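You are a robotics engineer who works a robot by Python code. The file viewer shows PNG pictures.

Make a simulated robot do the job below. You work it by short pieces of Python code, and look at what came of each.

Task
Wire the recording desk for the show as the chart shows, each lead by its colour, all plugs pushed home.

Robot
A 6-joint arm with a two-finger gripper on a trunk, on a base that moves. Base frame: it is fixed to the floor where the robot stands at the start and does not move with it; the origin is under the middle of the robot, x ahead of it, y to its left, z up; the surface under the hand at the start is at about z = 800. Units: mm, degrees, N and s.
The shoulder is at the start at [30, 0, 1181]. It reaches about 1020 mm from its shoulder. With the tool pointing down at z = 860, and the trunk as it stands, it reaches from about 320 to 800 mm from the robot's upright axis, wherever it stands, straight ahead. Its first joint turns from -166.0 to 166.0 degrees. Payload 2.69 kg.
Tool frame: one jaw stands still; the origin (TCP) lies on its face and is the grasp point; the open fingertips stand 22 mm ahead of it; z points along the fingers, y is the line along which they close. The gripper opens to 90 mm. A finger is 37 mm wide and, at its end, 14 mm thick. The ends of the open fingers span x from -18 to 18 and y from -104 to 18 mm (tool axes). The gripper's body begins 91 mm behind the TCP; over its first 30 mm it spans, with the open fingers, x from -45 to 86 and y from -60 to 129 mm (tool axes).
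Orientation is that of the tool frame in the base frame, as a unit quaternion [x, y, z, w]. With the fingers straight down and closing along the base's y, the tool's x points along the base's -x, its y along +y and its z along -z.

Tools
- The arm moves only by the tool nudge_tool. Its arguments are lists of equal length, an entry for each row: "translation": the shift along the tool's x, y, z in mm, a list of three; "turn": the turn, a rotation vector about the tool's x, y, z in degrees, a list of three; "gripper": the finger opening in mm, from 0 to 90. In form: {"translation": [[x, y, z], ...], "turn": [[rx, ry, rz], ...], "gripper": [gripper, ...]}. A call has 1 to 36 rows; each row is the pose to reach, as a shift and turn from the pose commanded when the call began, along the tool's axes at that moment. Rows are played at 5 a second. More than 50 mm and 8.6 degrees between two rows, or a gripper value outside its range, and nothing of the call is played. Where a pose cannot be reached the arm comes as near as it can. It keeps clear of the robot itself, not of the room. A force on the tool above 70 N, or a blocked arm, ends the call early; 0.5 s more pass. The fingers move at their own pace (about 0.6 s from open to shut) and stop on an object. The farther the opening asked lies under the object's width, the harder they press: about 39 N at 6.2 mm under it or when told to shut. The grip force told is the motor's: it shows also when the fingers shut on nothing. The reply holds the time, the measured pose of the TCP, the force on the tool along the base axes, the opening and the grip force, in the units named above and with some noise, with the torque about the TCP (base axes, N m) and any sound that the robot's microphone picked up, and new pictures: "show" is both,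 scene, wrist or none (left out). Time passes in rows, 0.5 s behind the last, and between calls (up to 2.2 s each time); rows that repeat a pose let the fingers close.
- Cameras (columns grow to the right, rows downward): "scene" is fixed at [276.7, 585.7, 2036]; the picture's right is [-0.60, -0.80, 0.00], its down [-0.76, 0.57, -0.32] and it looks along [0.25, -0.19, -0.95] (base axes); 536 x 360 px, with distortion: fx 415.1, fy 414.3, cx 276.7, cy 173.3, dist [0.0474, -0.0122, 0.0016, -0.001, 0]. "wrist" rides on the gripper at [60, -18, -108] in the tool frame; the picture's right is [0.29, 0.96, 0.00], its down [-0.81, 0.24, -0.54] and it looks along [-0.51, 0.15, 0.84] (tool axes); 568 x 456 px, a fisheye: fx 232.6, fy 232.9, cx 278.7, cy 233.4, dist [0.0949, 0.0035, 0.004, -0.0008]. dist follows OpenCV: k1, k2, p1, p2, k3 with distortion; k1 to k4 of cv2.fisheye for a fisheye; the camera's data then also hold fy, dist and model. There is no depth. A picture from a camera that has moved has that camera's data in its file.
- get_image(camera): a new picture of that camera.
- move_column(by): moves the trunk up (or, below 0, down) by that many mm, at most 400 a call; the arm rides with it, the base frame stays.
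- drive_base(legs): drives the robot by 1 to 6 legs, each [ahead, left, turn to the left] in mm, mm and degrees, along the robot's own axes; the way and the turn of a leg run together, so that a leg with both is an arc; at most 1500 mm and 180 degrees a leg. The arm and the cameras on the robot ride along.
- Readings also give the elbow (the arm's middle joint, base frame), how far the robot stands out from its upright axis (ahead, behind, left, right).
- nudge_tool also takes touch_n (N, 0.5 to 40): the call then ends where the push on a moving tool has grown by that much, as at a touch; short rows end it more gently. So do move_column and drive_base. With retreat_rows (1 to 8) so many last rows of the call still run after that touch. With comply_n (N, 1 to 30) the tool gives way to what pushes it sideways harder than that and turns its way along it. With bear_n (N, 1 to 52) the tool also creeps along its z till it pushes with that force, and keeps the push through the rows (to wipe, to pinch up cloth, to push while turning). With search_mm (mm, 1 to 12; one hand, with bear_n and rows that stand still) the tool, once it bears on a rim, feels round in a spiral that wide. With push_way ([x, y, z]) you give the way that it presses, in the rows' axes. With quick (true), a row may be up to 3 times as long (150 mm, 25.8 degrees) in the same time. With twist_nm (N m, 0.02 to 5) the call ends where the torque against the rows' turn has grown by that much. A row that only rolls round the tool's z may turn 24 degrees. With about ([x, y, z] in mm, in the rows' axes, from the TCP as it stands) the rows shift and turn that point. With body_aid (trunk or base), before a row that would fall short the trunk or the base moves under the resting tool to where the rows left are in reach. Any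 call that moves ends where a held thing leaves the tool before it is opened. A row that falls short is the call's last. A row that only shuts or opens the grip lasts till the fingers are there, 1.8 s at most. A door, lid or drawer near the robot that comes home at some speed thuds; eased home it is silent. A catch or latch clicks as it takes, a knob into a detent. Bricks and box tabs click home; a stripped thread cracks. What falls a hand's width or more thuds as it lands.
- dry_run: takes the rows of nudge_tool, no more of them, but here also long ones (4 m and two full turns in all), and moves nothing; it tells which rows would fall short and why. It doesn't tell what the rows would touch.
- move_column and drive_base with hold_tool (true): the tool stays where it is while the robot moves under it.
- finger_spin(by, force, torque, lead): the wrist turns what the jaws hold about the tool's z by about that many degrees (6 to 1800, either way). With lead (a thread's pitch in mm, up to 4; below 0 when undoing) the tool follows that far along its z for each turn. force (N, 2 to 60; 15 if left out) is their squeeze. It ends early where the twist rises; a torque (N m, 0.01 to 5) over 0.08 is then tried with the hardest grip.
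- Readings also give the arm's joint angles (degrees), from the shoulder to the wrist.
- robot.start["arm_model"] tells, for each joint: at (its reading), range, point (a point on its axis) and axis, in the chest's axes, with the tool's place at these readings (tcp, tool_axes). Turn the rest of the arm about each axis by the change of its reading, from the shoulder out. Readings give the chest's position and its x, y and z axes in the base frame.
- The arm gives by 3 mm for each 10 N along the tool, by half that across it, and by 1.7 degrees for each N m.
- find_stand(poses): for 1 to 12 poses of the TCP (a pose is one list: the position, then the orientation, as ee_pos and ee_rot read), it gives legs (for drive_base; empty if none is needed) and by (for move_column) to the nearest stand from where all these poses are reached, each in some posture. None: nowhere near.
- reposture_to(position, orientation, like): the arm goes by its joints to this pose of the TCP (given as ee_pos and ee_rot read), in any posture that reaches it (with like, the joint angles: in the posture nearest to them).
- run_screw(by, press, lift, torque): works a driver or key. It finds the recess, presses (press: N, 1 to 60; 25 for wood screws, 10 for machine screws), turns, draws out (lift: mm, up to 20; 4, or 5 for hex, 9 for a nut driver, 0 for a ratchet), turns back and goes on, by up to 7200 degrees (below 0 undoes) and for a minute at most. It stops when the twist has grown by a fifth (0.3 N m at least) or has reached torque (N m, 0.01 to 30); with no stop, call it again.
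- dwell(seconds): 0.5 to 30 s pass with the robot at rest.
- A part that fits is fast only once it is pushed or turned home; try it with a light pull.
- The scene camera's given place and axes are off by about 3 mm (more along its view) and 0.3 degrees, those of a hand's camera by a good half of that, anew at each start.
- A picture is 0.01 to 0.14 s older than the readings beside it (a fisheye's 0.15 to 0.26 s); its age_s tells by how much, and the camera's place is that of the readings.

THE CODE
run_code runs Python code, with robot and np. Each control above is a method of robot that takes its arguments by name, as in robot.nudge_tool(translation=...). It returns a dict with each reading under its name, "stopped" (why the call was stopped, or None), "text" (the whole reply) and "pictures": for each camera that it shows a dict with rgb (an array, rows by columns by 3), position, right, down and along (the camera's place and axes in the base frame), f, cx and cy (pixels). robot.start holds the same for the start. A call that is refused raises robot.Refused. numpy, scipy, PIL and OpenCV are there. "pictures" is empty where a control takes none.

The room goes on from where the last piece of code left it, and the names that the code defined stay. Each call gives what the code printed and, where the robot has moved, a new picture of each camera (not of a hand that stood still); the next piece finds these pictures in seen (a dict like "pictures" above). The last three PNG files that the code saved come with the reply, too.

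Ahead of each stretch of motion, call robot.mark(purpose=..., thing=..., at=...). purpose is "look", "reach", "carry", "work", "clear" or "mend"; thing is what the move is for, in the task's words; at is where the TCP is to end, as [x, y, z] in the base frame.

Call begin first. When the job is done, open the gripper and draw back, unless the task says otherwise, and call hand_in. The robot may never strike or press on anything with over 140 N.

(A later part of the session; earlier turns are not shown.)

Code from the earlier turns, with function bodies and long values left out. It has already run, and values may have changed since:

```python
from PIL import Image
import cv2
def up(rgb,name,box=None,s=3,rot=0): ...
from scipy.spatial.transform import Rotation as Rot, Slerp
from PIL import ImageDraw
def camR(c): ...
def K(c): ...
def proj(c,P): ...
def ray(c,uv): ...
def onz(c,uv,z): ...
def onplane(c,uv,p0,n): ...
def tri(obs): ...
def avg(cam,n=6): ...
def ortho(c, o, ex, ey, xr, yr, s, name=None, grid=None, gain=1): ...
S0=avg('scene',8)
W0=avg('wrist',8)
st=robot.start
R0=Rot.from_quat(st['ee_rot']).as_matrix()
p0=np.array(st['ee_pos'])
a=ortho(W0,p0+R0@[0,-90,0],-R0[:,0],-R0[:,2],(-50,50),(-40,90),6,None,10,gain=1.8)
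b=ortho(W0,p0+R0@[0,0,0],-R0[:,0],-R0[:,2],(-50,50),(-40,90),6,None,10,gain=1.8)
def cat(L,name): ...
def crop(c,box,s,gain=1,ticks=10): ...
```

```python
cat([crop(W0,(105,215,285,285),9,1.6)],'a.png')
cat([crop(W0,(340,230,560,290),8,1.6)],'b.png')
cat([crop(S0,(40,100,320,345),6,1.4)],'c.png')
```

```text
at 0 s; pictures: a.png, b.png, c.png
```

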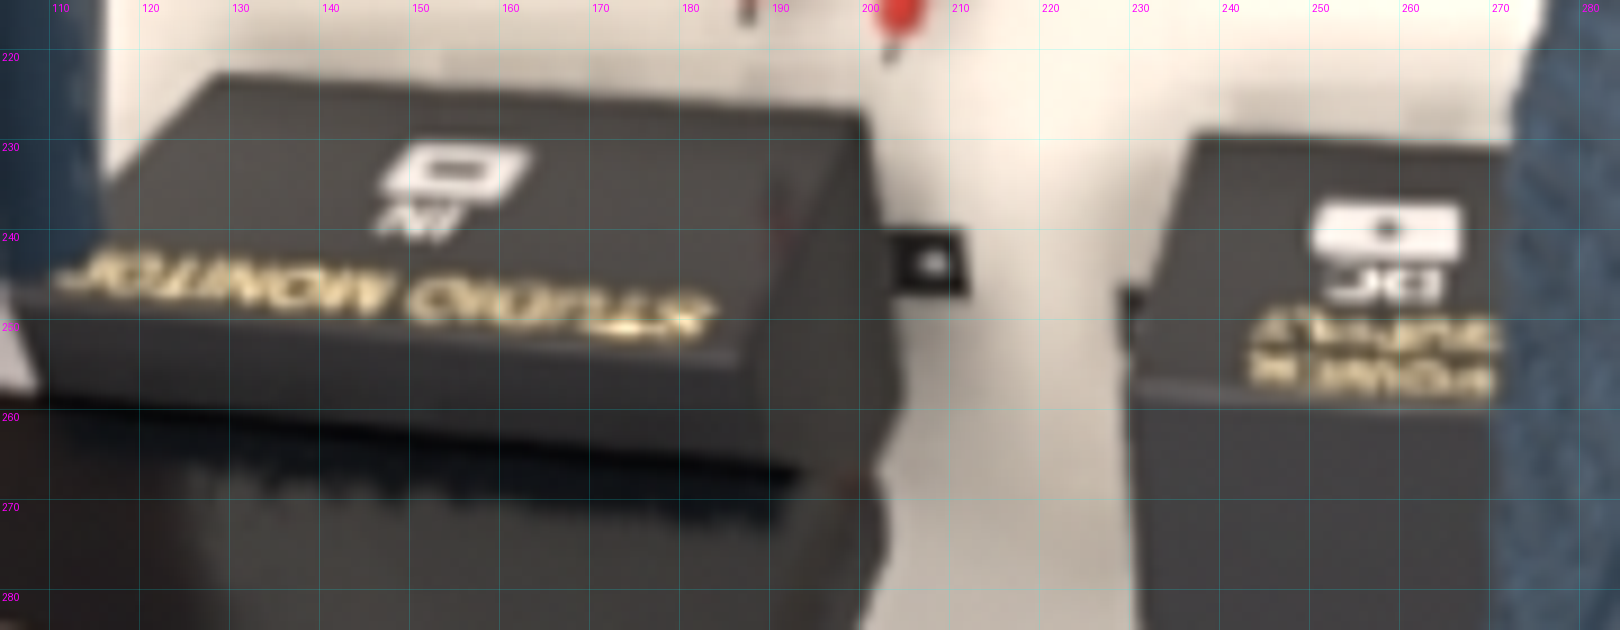

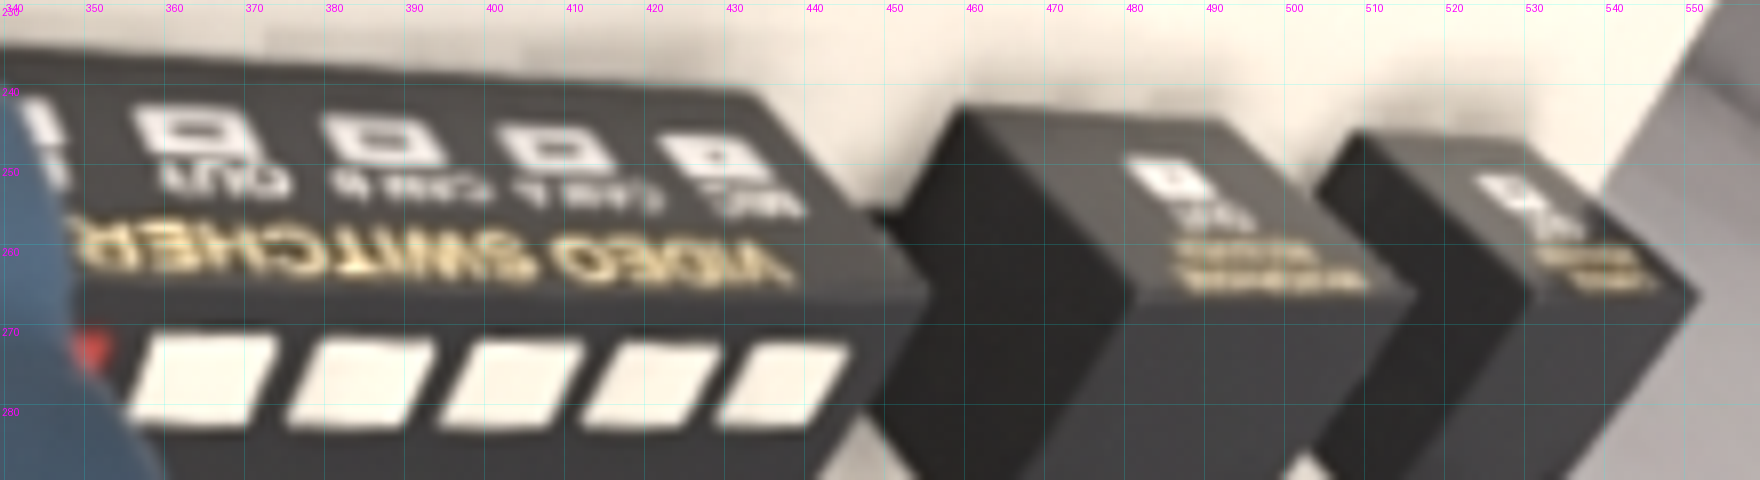

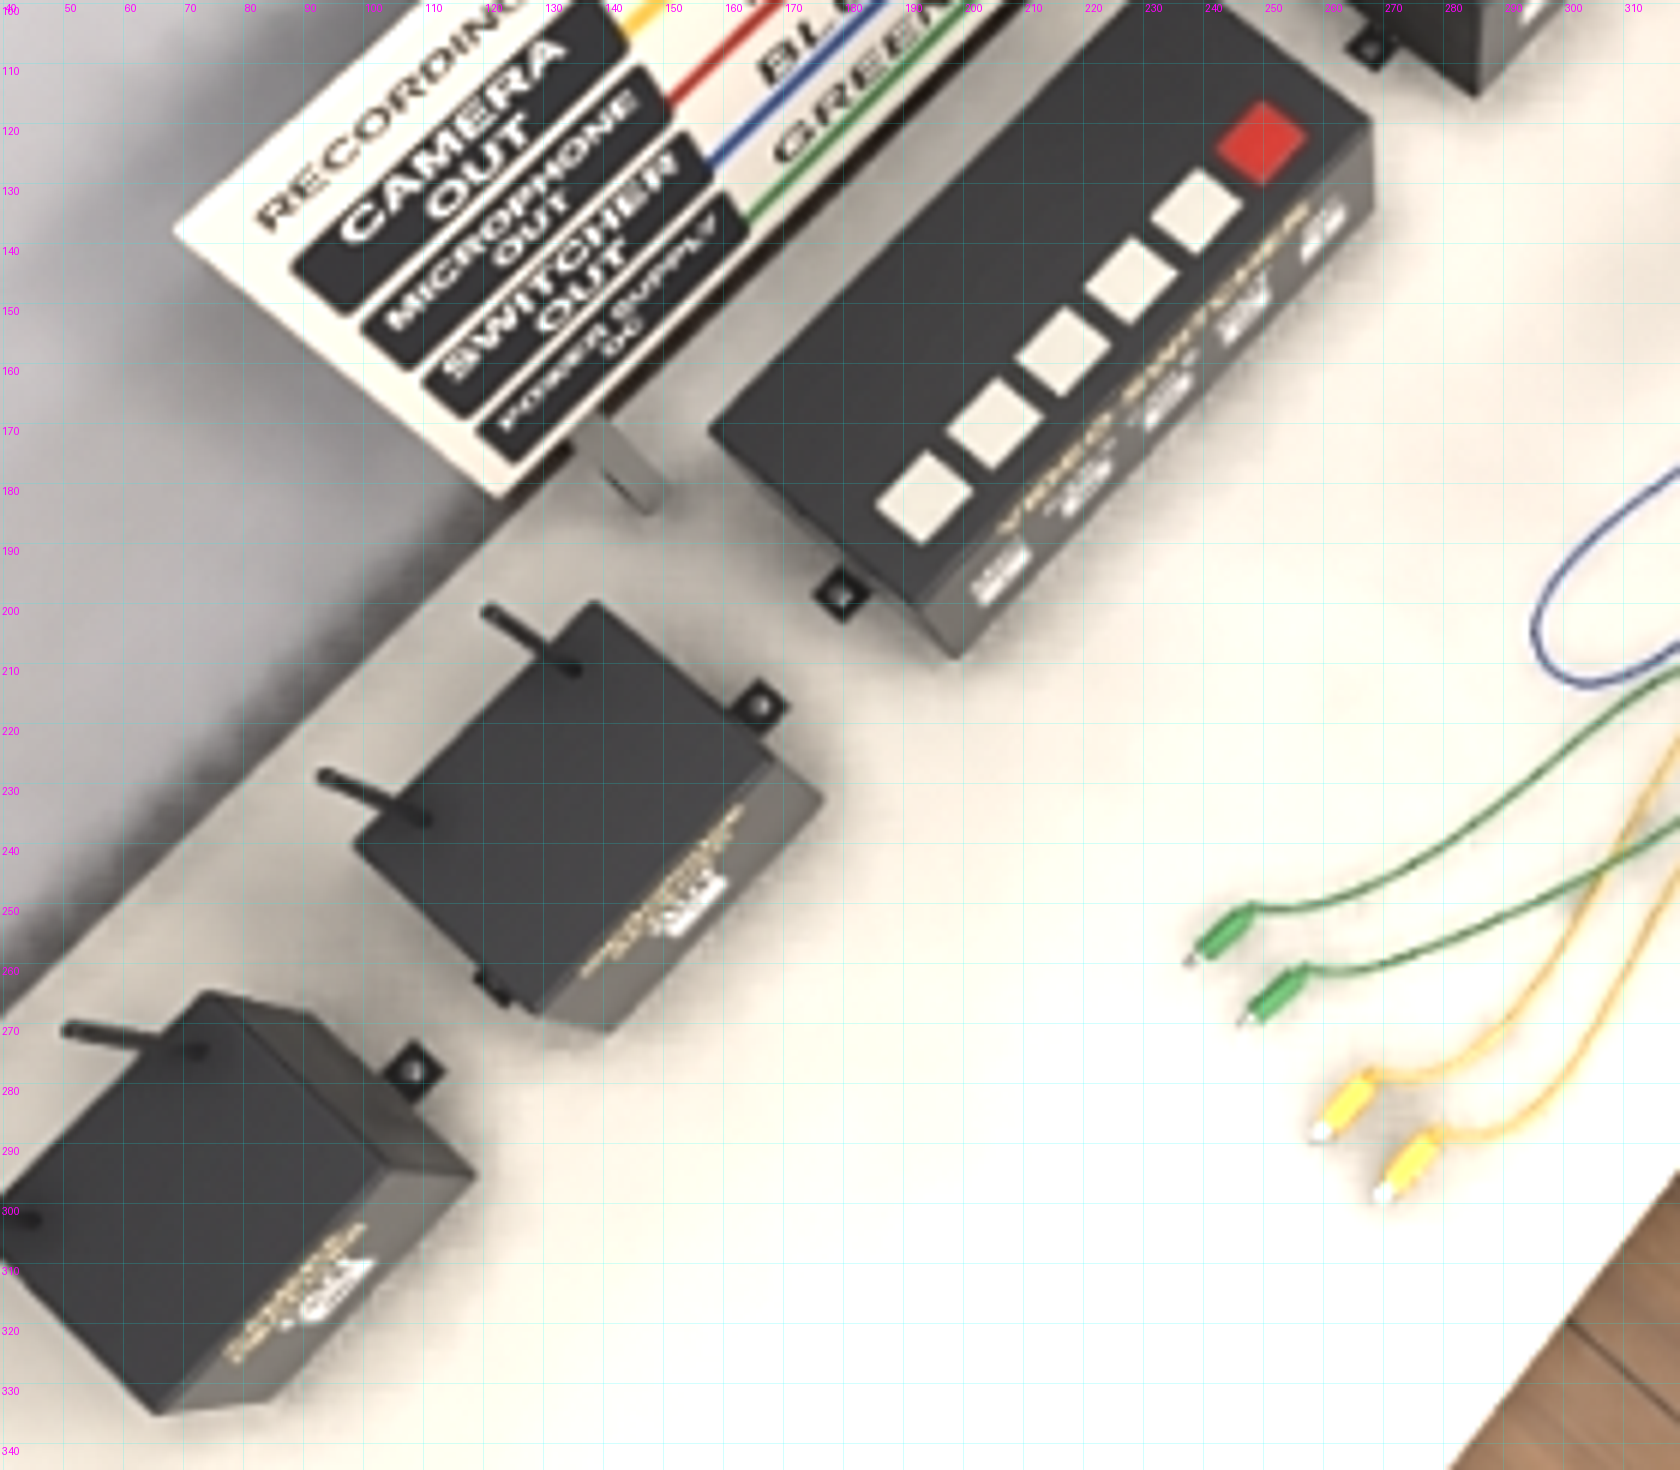

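```python
pairs={'swBL':((433.5,240.8),(198.7,209.5)),'micBR':((459.3,242.3),(177,232.5)),'micBL':((492,244.2),(141,272)),'camBR':((508.8,245.6),(119,295.7)),'camBL':((529.5,247),(84,333)),
'camTL':((552.3,266.5),(65.5,335.5)),'micTL':((516.7,266.3),(129,269)),'micTR':((481.3,266.5),(168.5,226)),'swTL':((456,266.3),(191.5,200)),'monBL':((200.7,226.7),(322.3,75.7)),
'R1tip':((203,221.5),(324.5,79.7)),'R2tip':((187.3,217.2),(333.7,74)),'B1tip':((158,73),(414.6,120)),'B2tip':((163.3,51),(422.6,129.7)),'Y1':((498.8,139),(258.5,289.5)),'Y2':((504.8,122.2),(268.8,299.7)),'G1':((482.3,162.2),(236.7,260.4)),'G2':((474.7,177),(245.7,270.3))}
for k,(w,s) in pairs.items(): print(k,tri([(W0,w),(S0,s)]),onz(W0,w,800),onz(S0,s,800))
for k,w in {'monBR':(128.5,222.6),'pwBR':(237,229),'pwB':(272,230.8),'swB':(340,235.1)}.items(): print(k,onz(W0,w,800))
```

```text
swBL (array([651.03, 597.73, 799.03]), [1.34, 1.19]) [646.79 595.88 800.  ] [654.51 597.45 800.  ]
micBR (array([629.55, 687.64, 801.73]), [1.62, 1.54]) [625.32 688.45 800.  ] [634.82 687.67 800.  ]
micBL (array([597.24, 831.56, 798.29]), [1.17, 1.25]) [593.02 827.52 800.  ] [600.53 831.36 800.  ]
camBR (array([577.94, 913.19, 801.04]), [1.06, 1.21]) [574.67 913.54 800.  ] [581.72 913.7  800.  ]
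camBL (array([ 550.76, 1036.87,  800.  ]), [0.99, 1.25]) [ 547.3  1035.22  800.  ] [ 554.26 1037.25  800.  ]
camTL (array([ 550.18, 1036.13,  907.92]), [0.79, 1.01]) [ 572.86 1316.38  800.  ] [ 579.17 1079.5   800.  ]
micTL (array([594.75, 830.5 , 909.02]), [1.02, 1.07]) [ 630.89 1051.59  800.  ] [628.74 854.23 800.  ]
micTR (array([630.62, 687.85, 905.74]), [1.04, 0.96]) [676.02 858.75 800.  ] [666.73 697.23 800.  ]
swTL (array([651.5 , 597.83, 908.15]), [1.93, 1.64]) [701.81 745.95 800.  ] [692.69 598.41 800.  ]
monBL (array([792.85,   0.15, 787.1 ]), [1.28, 0.95]) [781.05   5.17 800.  ] [790.04   3.53 800.  ]
R1tip (array([775.61,   4.45, 788.42]), [1.28, 0.93]) [765.14   8.95 800.  ] [773.53   7.32 800.  ]
R2tip (array([774.98, -35.6 , 787.15]), [1.05, 0.76]) [764.4  -29.89 800.  ] [771.76 -31.47 800.  ]
B1tip (array([ 469.99, -102.11,  854.34]), [1.17, 0.66]) [ 469.9  -131.67  800.  ] [ 479.54 -131.6   800.  ]
B2tip (array([ 432.27, -104.1 ,  844.98]), [0.96, 0.55]) [ 428.24 -128.27  800.  ] [ 438.56 -128.35  800.  ]
Y1 (array([351.38, 589.88, 818.97]), [1.52, 1.23]) [343.22 609.31 800.  ] [355.89 590.94 800.  ]
Y2 (array([312.09, 582.91, 818.78]), [1.54, 1.24]) [302.37 601.8  800.  ] [315.9  584.02 800.  ]
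G1 (array([435.15, 587.88, 816.82]), [9.9, 8.03]) [411.5  596.72 800.  ] [460.25 593.49 800.  ]
G2 (array([436.38, 591.04, 803.73]), [6.45, 5.36]) [451.41 598.98 800.  ] [421.42 588.98 800.  ]
monBR [ 824.84 -186.56  800.  ]
pwBR [761.98  91.15 800.  ]
pwB [742.94 171.44 800.  ]
swB [707.12 331.52 800.  ]
at 0 s; pictures: none, as the robot has not moved
```

```python
last=dict(robot.start)
def pose(r=None):
    r=r or last
    return np.array(r['ee_pos'],float),Rot.from_quat(r['ee_rot'])
def Rtool(psi,pitch=0,roll=0):
    # psi: heading of the held plug; pitch: fingers lean forward; roll about the plug's axis
    B=Rot.from_matrix(np.array([[-1,0,0],[0,1,0],[0,0,-1.]]))
    return Rot.from_euler('z',psi,degrees=True)*Rot.from_euler('x',roll,degrees=True)*Rot.from_euler('y',-pitch,degrees=True)*B
G=[90.]
def rows_for(wps,v=40,w=7.5,blend=25,start=None,ease=True):
    p0,R0=start or pose()
    P=[p0]+[np.array(a[0],float) for a in wps]; Rs=[R0]; gs=[G[0]]
    for a in wps:
        Rs.append(a[1] if a[1] is not None else Rs[-1]); gs.append(a[2] if len(a)>2 and a[2] is not None else gs[-1])
    T=[0]
    for i in range(len(wps)):
        T.append(T[-1]+max(np.linalg.norm(P[i+1]-P[i])/v,np.degrees((Rs[i].inv()*Rs[i+1]).magnitude())/w,1e-3))
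    T=np.array(T);P=np.array(P);sl=Slerp(T,Rot.concatenate(Rs))
    n=int(np.ceil(T[-1]))
    if ease:
        while True:
            wts=np.minimum(1,np.minimum(np.arange(1,n+1),np.arange(n,0,-1))/2.5)
            if wts.sum()>=T[-1]: break
            n+=1
    else: wts=np.ones(n)
    ts=np.minimum(np.cumsum(wts)/wts.sum()*T[-1],T[-1])
    f=lambda t:np.array([np.interp(t,T,P[:,k]) for k in range(3)])
    tr=[];tu=[];gr=[]
    for t in ts:
        h=min(blend/v,t,T[-1]-t)
        p=np.mean([f(t+e) for e in np.linspace(-h,h,9)],0)
        tr.append([float(x) for x in R0.inv().apply(p-p0)]);tu.append([float(x) for x in (R0.inv()*sl(t)).as_rotvec(degrees=True)]);gr.append(float(np.interp(t,T,gs)))
    return dict(translation=tr,turn=tu,gripper=gr)
def brief(r):
    p,R=pose(r);M=R.as_matrix()
    e=(R*Rtool(0).inv()).as_euler('ZXY',degrees=True)
    print('t',r['time'],'pos',p,'psi/roll/pitch',np.array([e[0],e[1],-e[2]]),'F',r['wrist_force'],'T',r['ft_torque'],'open',r['opening'],'gf',r['grip_force'],'stop',r['stopped'])
    known=('time','ee_pos','ee_rot','wrist_force','ft_torque','opening','grip_force','joint angles','elbow','trunk','robot x','stands out','chest')
    for l in r['text'].split('\n'):
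        if not l.startswith(known): print('   >',l)
def nudge(rows,**kw):
    global last
    r=robot.nudge_tool(**rows,**kw); last=r; G[0]=rows['gripper'][-1]; brief(r); return r
def go(wps,v=40,w=7.5,blend=25,ease=True,**kw):
    return nudge(rows_for(wps,v,w,blend,ease=ease),**kw)
def mark(p,t,at): robot.mark(purpose=p,thing=t,at=[float(x) for x in at])
tgt=np.array([484,-100,885.])
rows=rows_for([(tgt,Rtool(-93),26)])
print(len(rows['turn']),robot.dry_run(**rows)['text'])
mark('reach','blue lead plug',tgt)
nudge(rows)
W1=avg('wrist',6)
crop(W1,(120,0,400,260),5,1.2,20).save('a.png')
```

```text
14 every row is in reach
t 4.0 pos [ 483.2 -101.8  886.4] psi/roll/pitch [-92.92   0.08   0.08] F [-0.8, -0.2, -0.6] T [0.01, -0.02, -0.02] open 24.9 gf 0.0 stop None
   > joints allow a turn about the tool's z of: [90.0, -250.0]
at 4 s; pictures: scene, wrist, a.png
```

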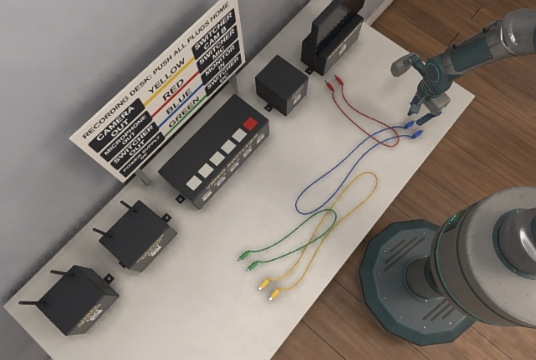

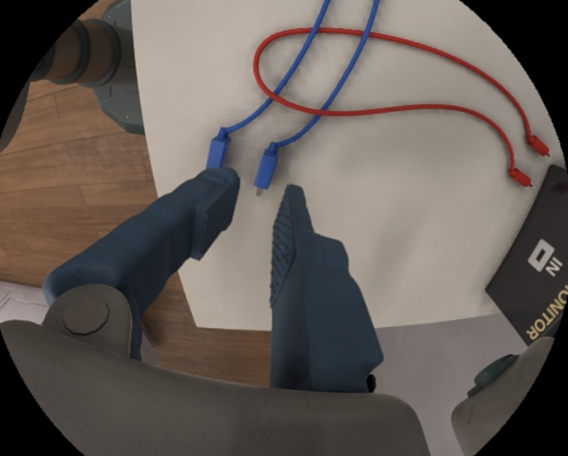

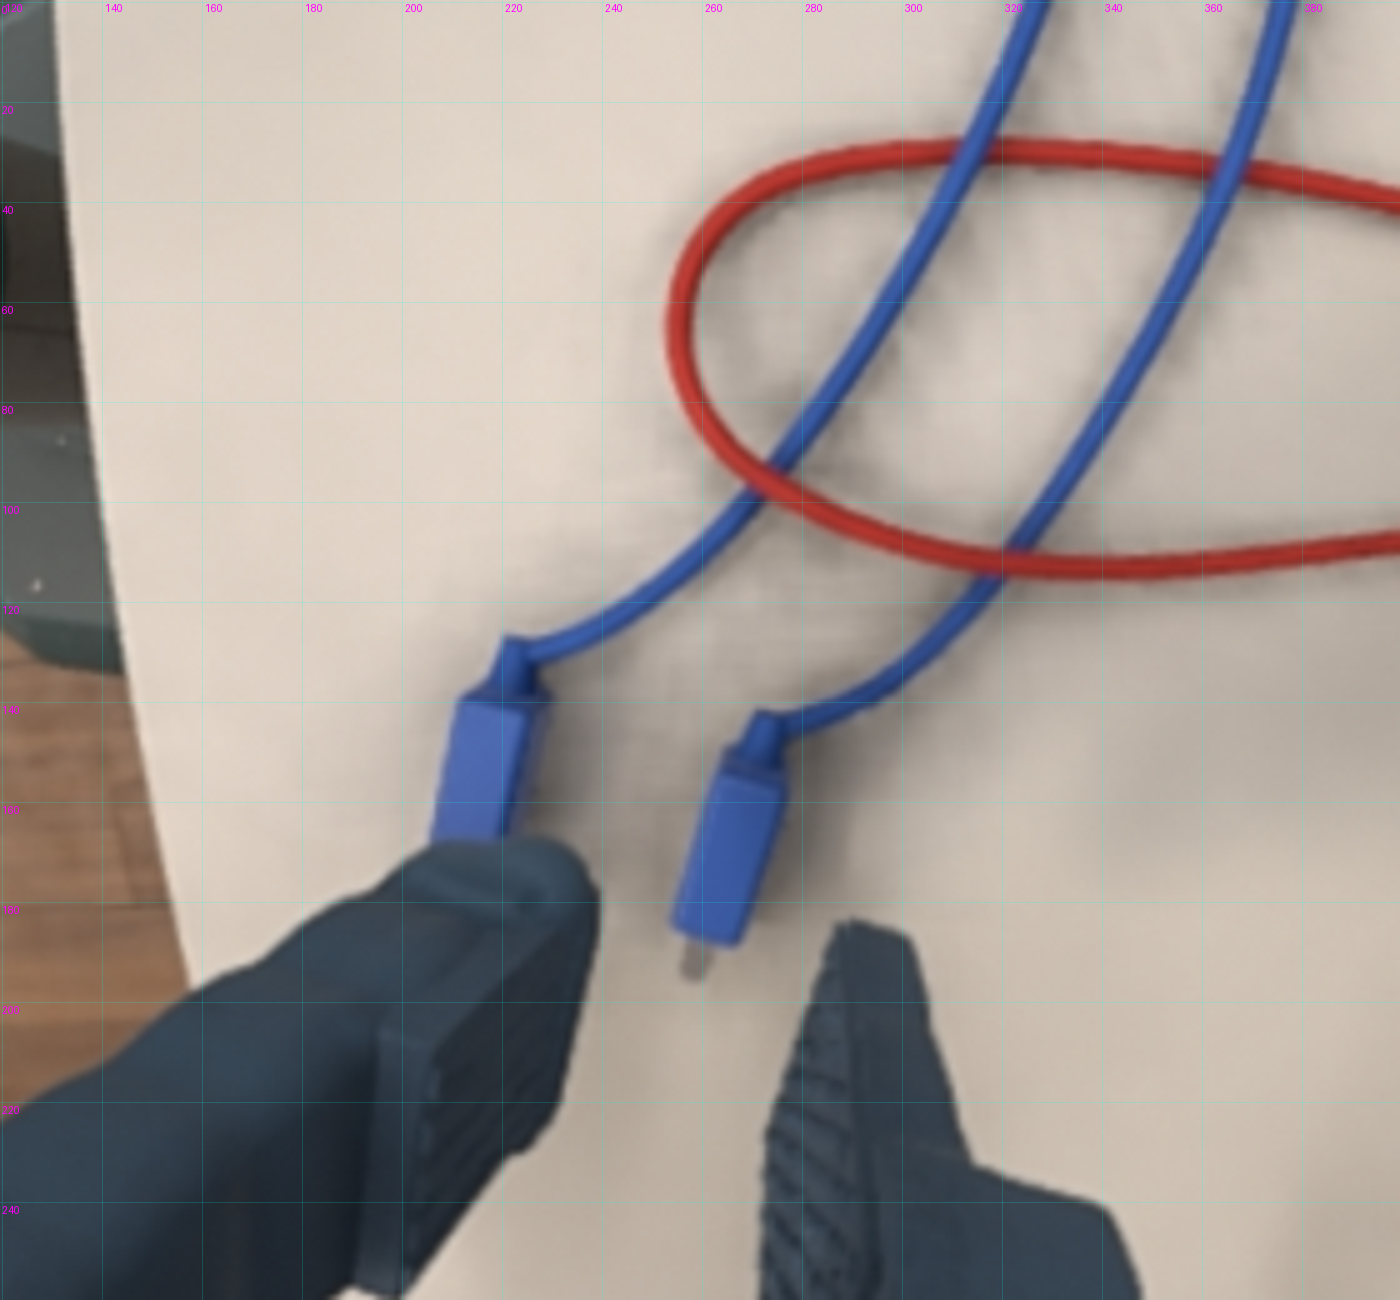

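```python
cat([crop(W1,(200,115,300,205),11,1.3,10),crop(W1,(515,225,568,290),11,1.3,10)],'a.png')
n=np.array([np.cos(np.radians(12.9)),np.sin(np.radians(12.9)),0]);l=np.array([-n[1],n[0],0]);ez=np.array([0,0,1.])
o=np.array([803,-91,800.])
cat([ortho(W0,o,-l,ez,(-50,50),(0,110),6,None,10,1.4),ortho(W1,o,-l,ez,(-50,50),(0,110),6,None,10,1.4)],'b.png')
cat([ortho(c,[0,0,z],[0,-1,0],[1,0,0],(60,140),(410,500),5,None,10,1.2) for c,z in((W0,812),(W1,812),(W0,822),(W1,822))],'c.png')
```

```text
at 4 s; pictures: a.png, b.png, c.png
```

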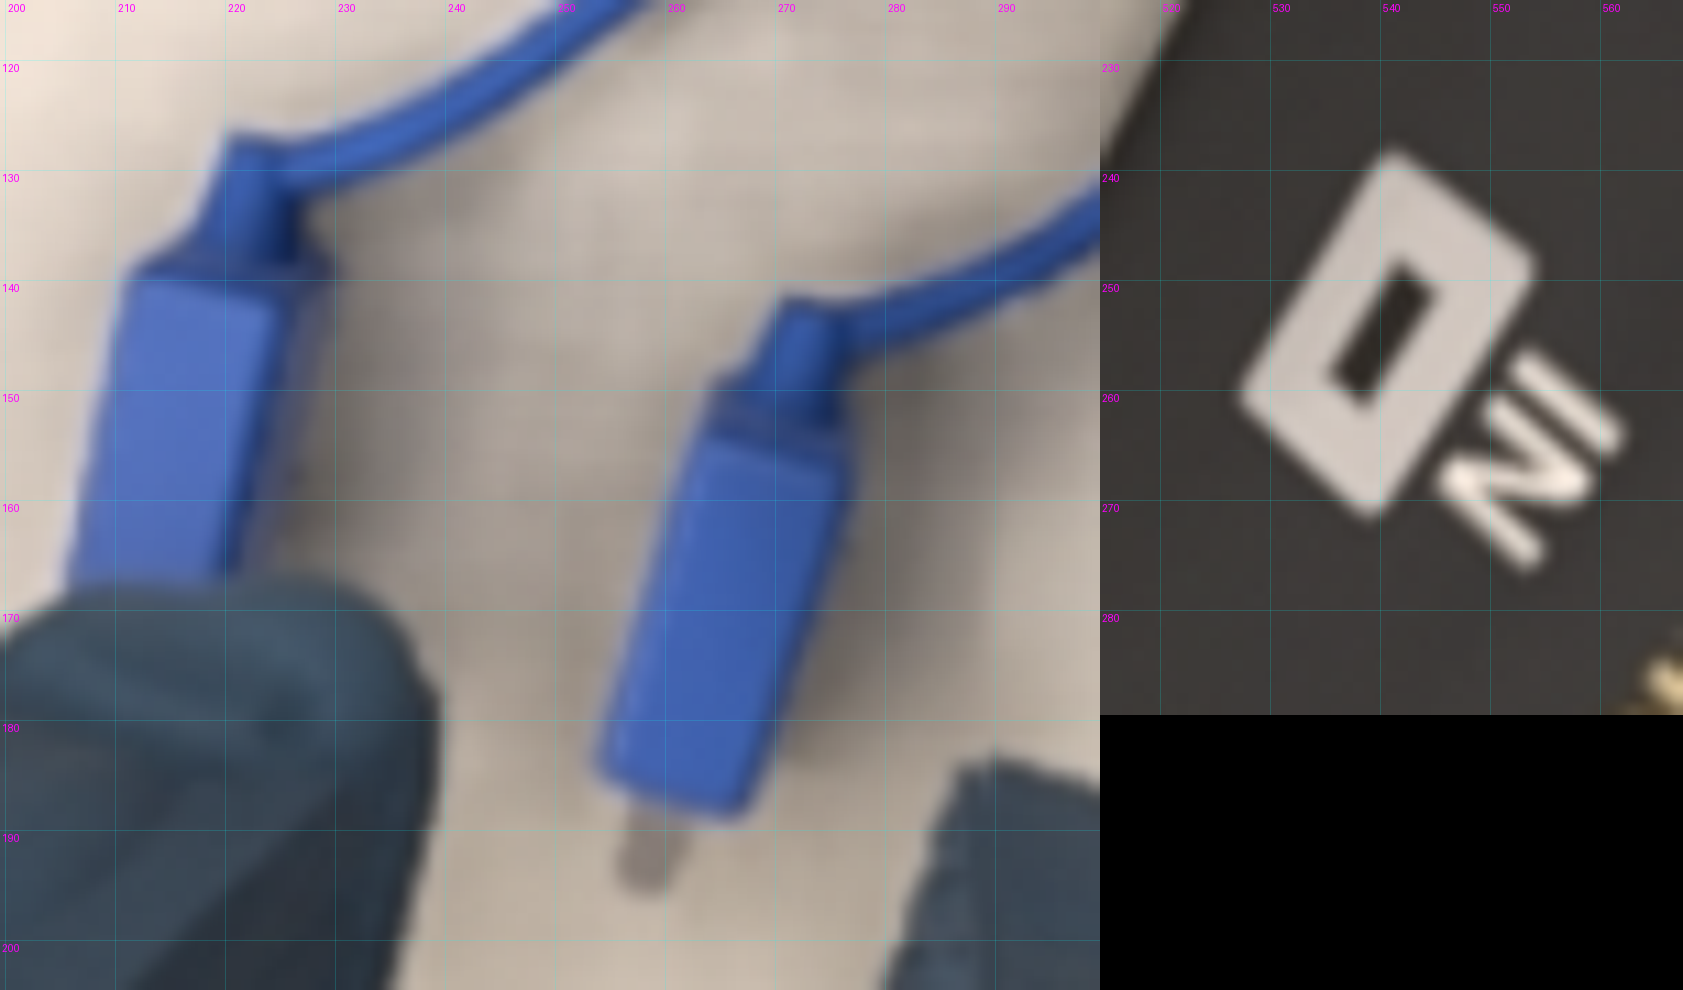

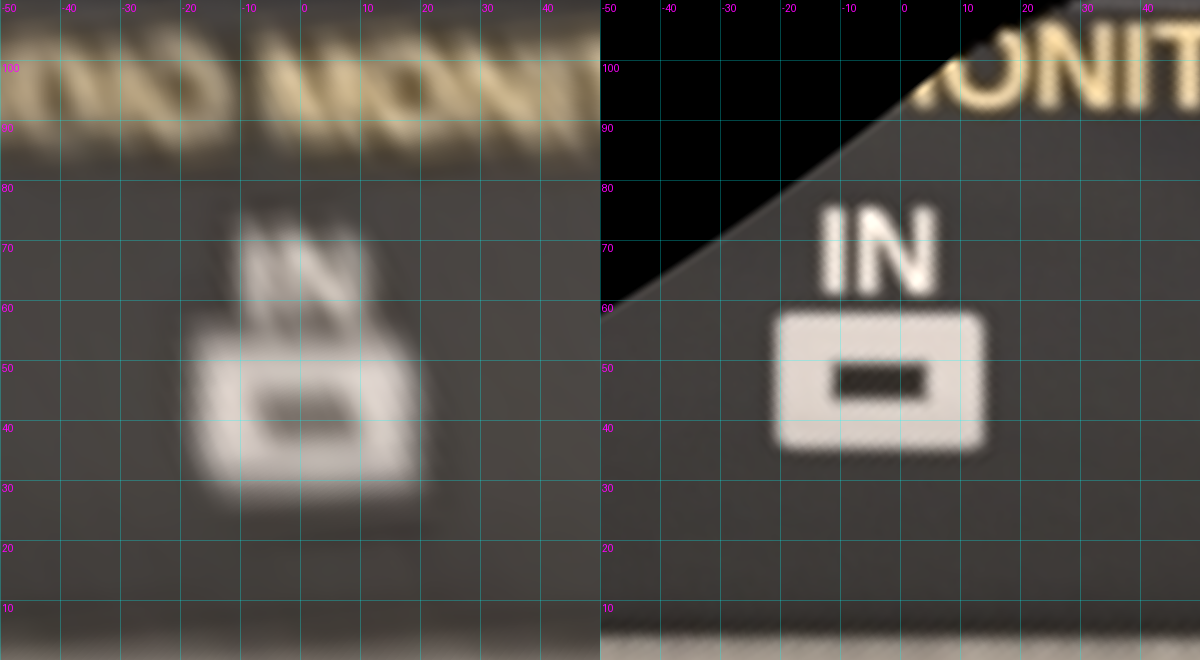

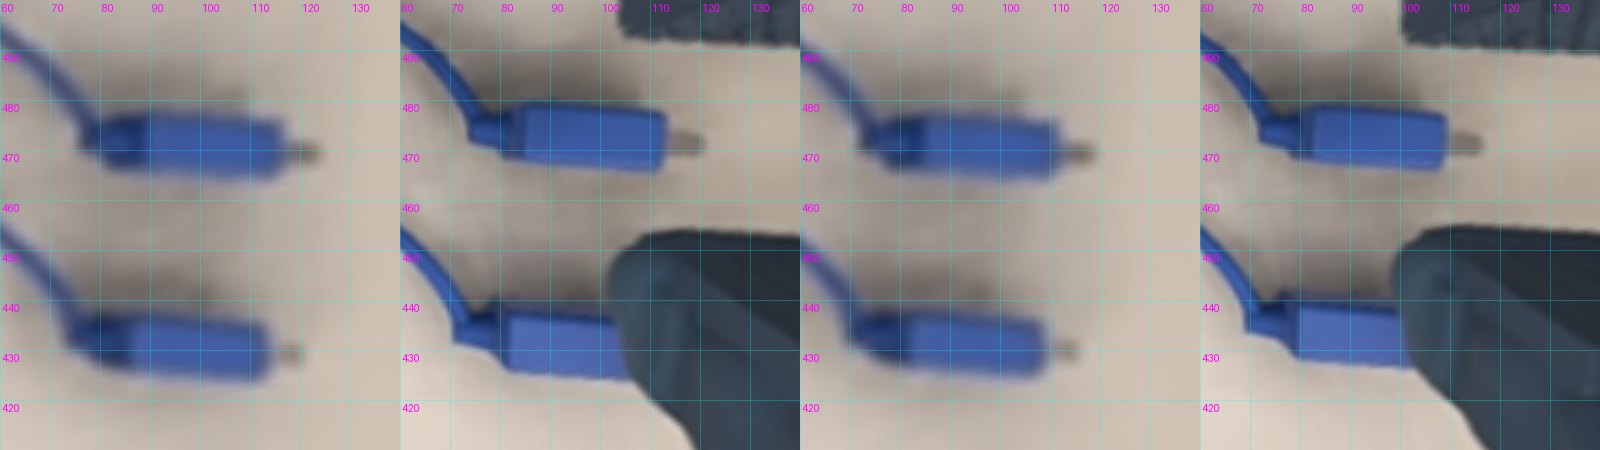

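```python
def toolcam(c,r):
    p,R=pose(r); d=dict(c); d['position']=R.inv().apply(c['position']-p)
    for k in('right','down','along'): d[k]=R.inv().apply(c[k])
    return d
T1=toolcam(W1,last);T0=toolcam(W0,robot.start)
print(T1['position'],T0['position'])
cat([crop(W1,(30,150,330,400),4,1.8,20),crop(W0,(20,140,140,360),4,1.8,20)],'a.png')
cat([ortho(T,[15,0,0],[0,1,0],[0,0,-1],(-120,40),(-35,100),5,None,10,1.8) for T in(T1,T0)],'b.png')
print(tri([(W0,(155.3,233.3)),(W1,(540.2,254.8))]))
S1=avg('scene',6);crop(S1,(380,40,470,150),9,1.4).save('c.png')
```

```text
[  60.6   -16.15 -108.91] [  59.76  -18.2  -108.14]
(array([795.31, -86.95, 849.88]), [0.27, 0.51])
at 4 s; pictures: a.png, b.png, c.png
```

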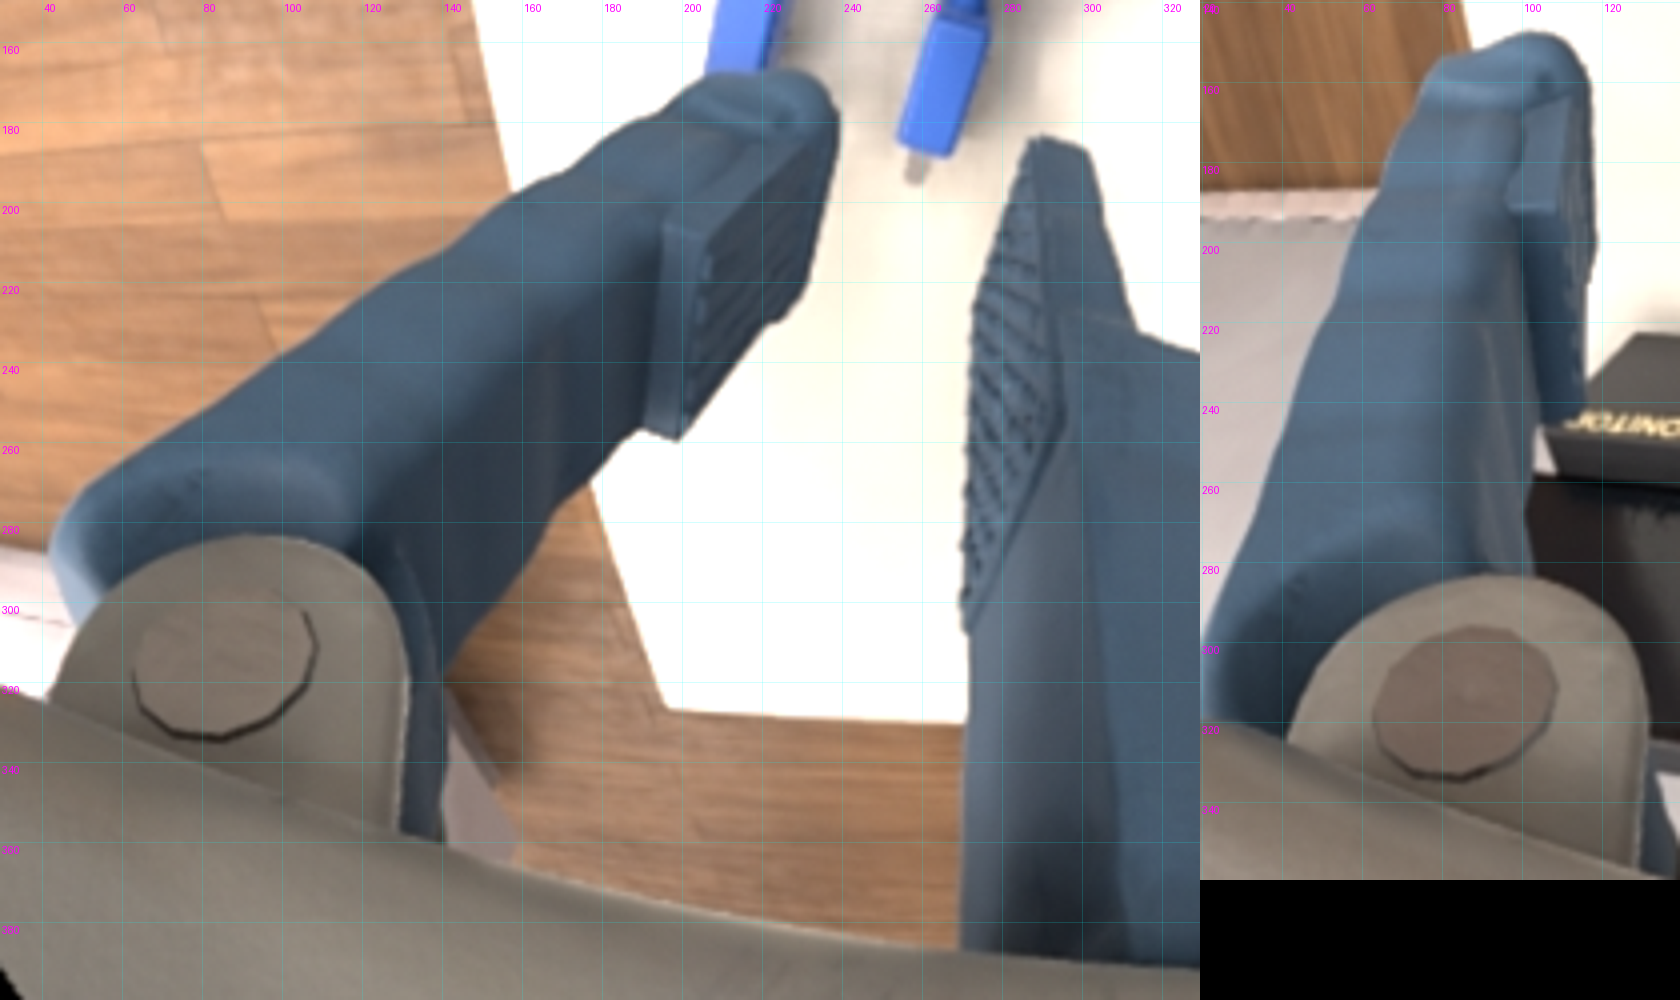

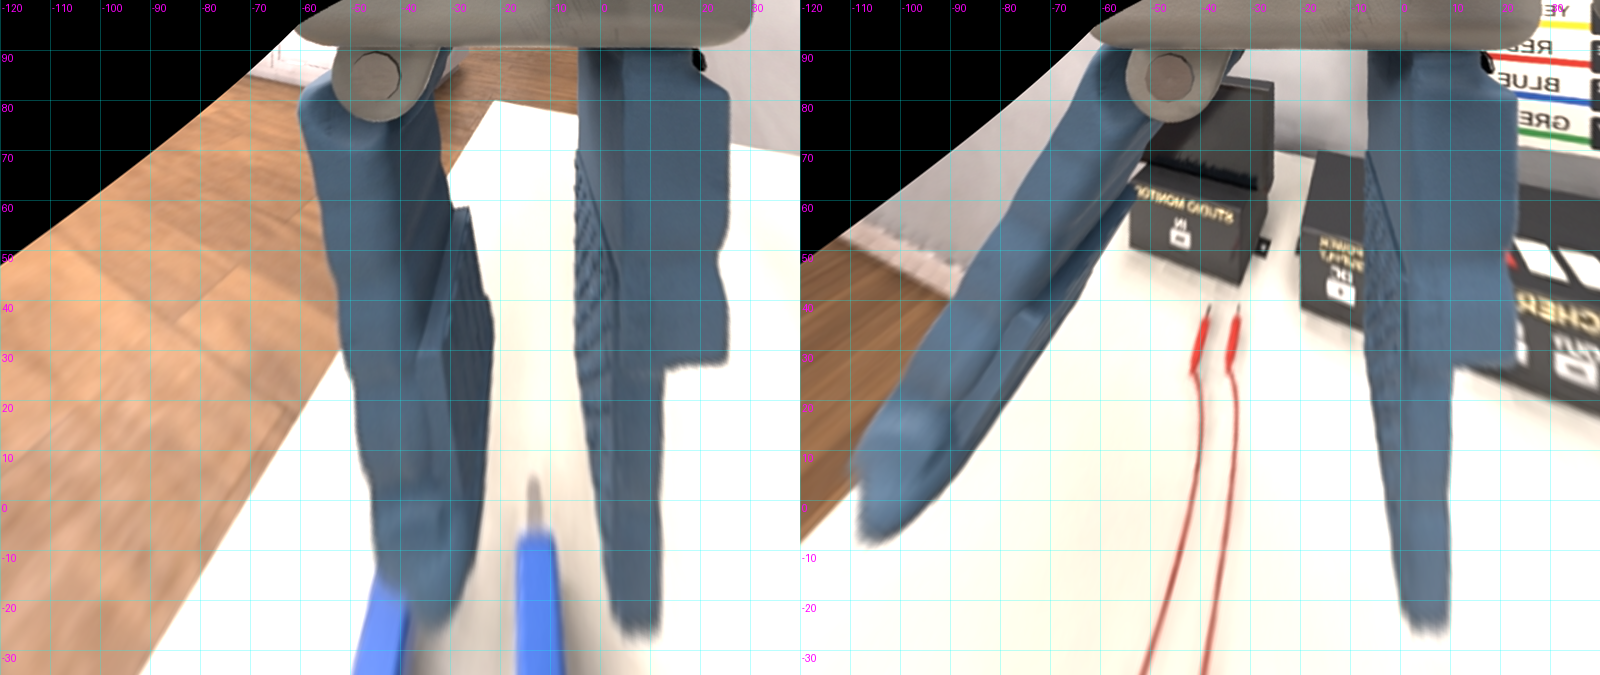

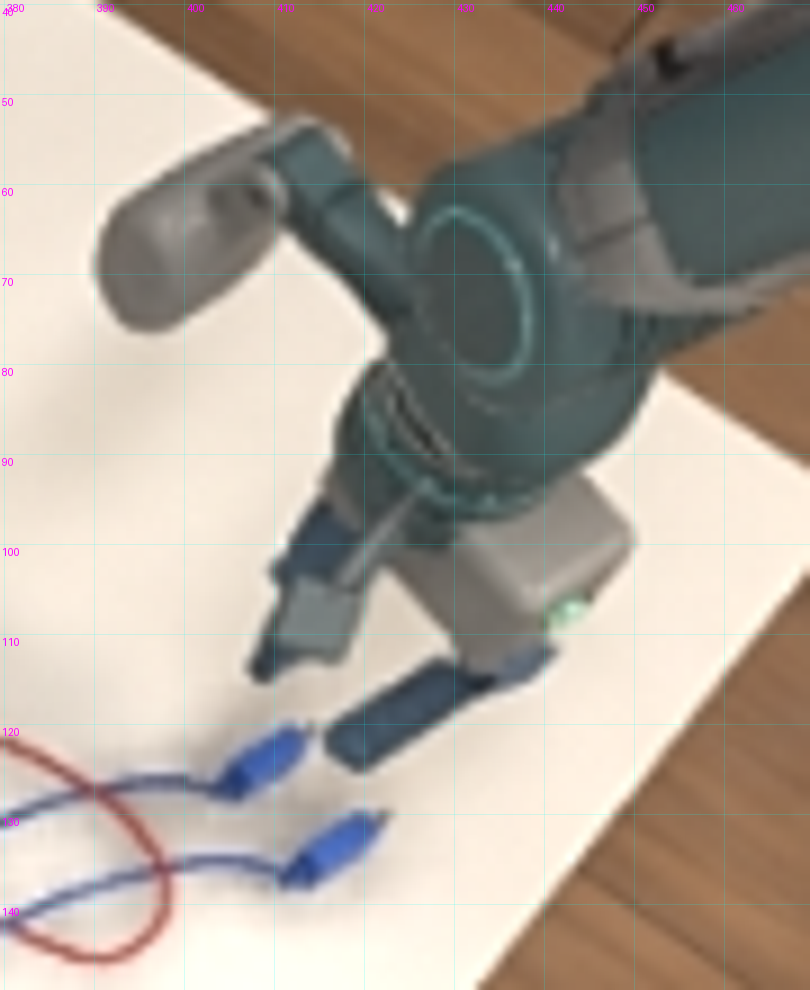

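```python
for i in range(8):
    r=robot.get_image(camera='wrist');c=r['pictures']['wrist'];print(c['position'],c['along']*100,list(r.keys()) if i==0 else '')
TC=toolcam(robot.start['pictures']['wrist'],robot.start);print(TC['position'],TC['right']*100,TC['down']*100,TC['along']*100)
print(last['text'])
```

```text
[470.  -40.3 995.2] [ 12.67 -52.15 -84.38] ['stopped', 'text', 'taken', 'pictures']
[470.  -40.3 995.2] [ 12.67 -52.15 -84.38] 
[470.  -40.3 995.2] [ 12.67 -52.15 -84.38] 
[470.  -40.3 995.2] [ 12.67 -52.15 -84.38] 
[470.  -40.3 995.2] [ 12.67 -52.15 -84.38] 
[470.  -40.3 995.2] [ 12.67 -52.15 -84.38] 
[470.  -40.3 995.2] [ 12.67 -52.15 -84.38] 
[470.  -40.3 995.2] [ 12.67 -52.15 -84.38] 
[  59.76  -18.2  -108.14] [29.11 95.67  0.24] [-80.85  24.74 -53.39] [-51.14  15.34  84.55]
time: 4.0
ee_pos: [483.2, -101.8, 886.4]
ee_rot: [0.725, 0.689, 0.0, 0.001]
wrist_force: [-0.8, -0.2, -0.6]
ft_torque: [0.01, -0.02, -0.02]
opening: 24.9
grip_force: 0.0
joint angles: [12.6, 40.5, 0.0, 119.0, 0.0, 20.3, 80.3]
elbow: [312.2, -62.3, 1465.5]
joints allow a turn about the tool's z of: [90.0, -250.0]
trunk travel left (down, up): [-249.0, 291.0]
robot x, y, heading: [0.7, -0.9, 0.2]
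stands out: [622.0, 270.0, 270.0, 270.0]
chest position: [3.9, -0.2, 1180.0]
chest axes: [[1.0, 0.0, -0.003], [0.0, 1.0, 0.0006], [0.003, -0.0006, 1.0]]
at 4 s; pictures: none, as the robot has not moved
```

```python
r=robot.dwell(seconds=0.5);brief(r);last=r
c=robot.get_image(camera='wrist')['pictures']['wrist'];print(c['position'],c['along']*100,toolcam(c,r)['position'])
```

```text
t 4.5 pos [ 483.2 -101.8  886.3] psi/roll/pitch [-92.92   0.    -0.  ] F [-1.0, 0.3, -0.7] T [0.01, -0.01, -0.02] open 24.9 gf 0.0 stop None
   > mean force: [0.08, -0.39, -0.31]
[470.  -40.2 995.1] [ 12.64 -52.14 -84.39] [  60.85  -16.32 -108.8 ]
at 5 s; pictures: scene, wrist
```

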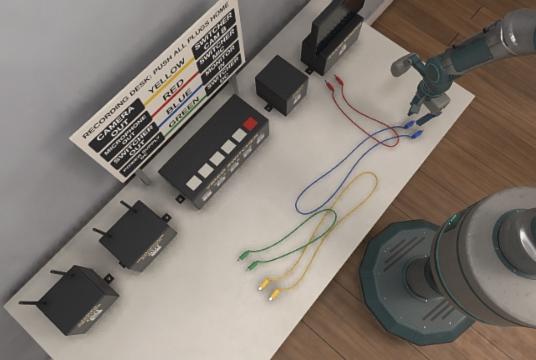

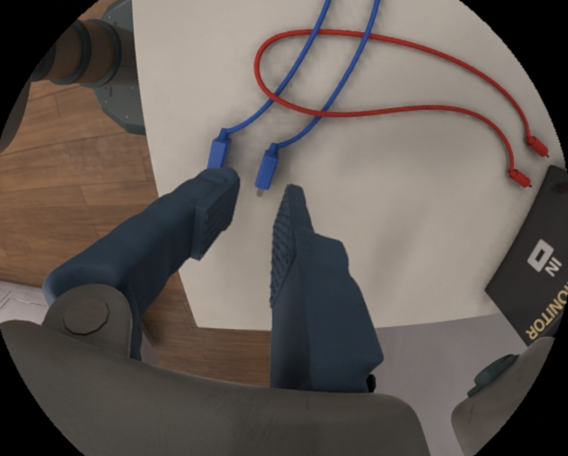

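```python
RTC=camR(TC);PTC=TC['position'].copy()
def cpose(c=None):
    c=c or robot.get_image(camera='wrist')['pictures']['wrist']
    R=camR(c)@RTC.T
    return c['position']-R@PTC,Rot.from_matrix(R)
def ang(R):
    e=(R*Rtool(0).inv()).as_euler('ZXY',degrees=True);return np.array([e[0],e[1],-e[2]])
p,R=cpose();print(p,ang(R))
cat([crop(W0,(60,28,85,53),16,1.2,5),crop(W1,(183,314,208,339),16,1.2,5),crop(W1,(500,125,560,195),10,1.2,10)],'a.png')
cat([ortho(c,[0,0,803],[0,-1,0],[1,0,0],(-70,370),(340,850),2,None,20,1.2) for c in (W0,W1)],'b.png')
```

```text
[ 485.06 -101.18  887.16] [-93.19   0.12   0.15]
at 5 s; pictures: a.png, b.png
```

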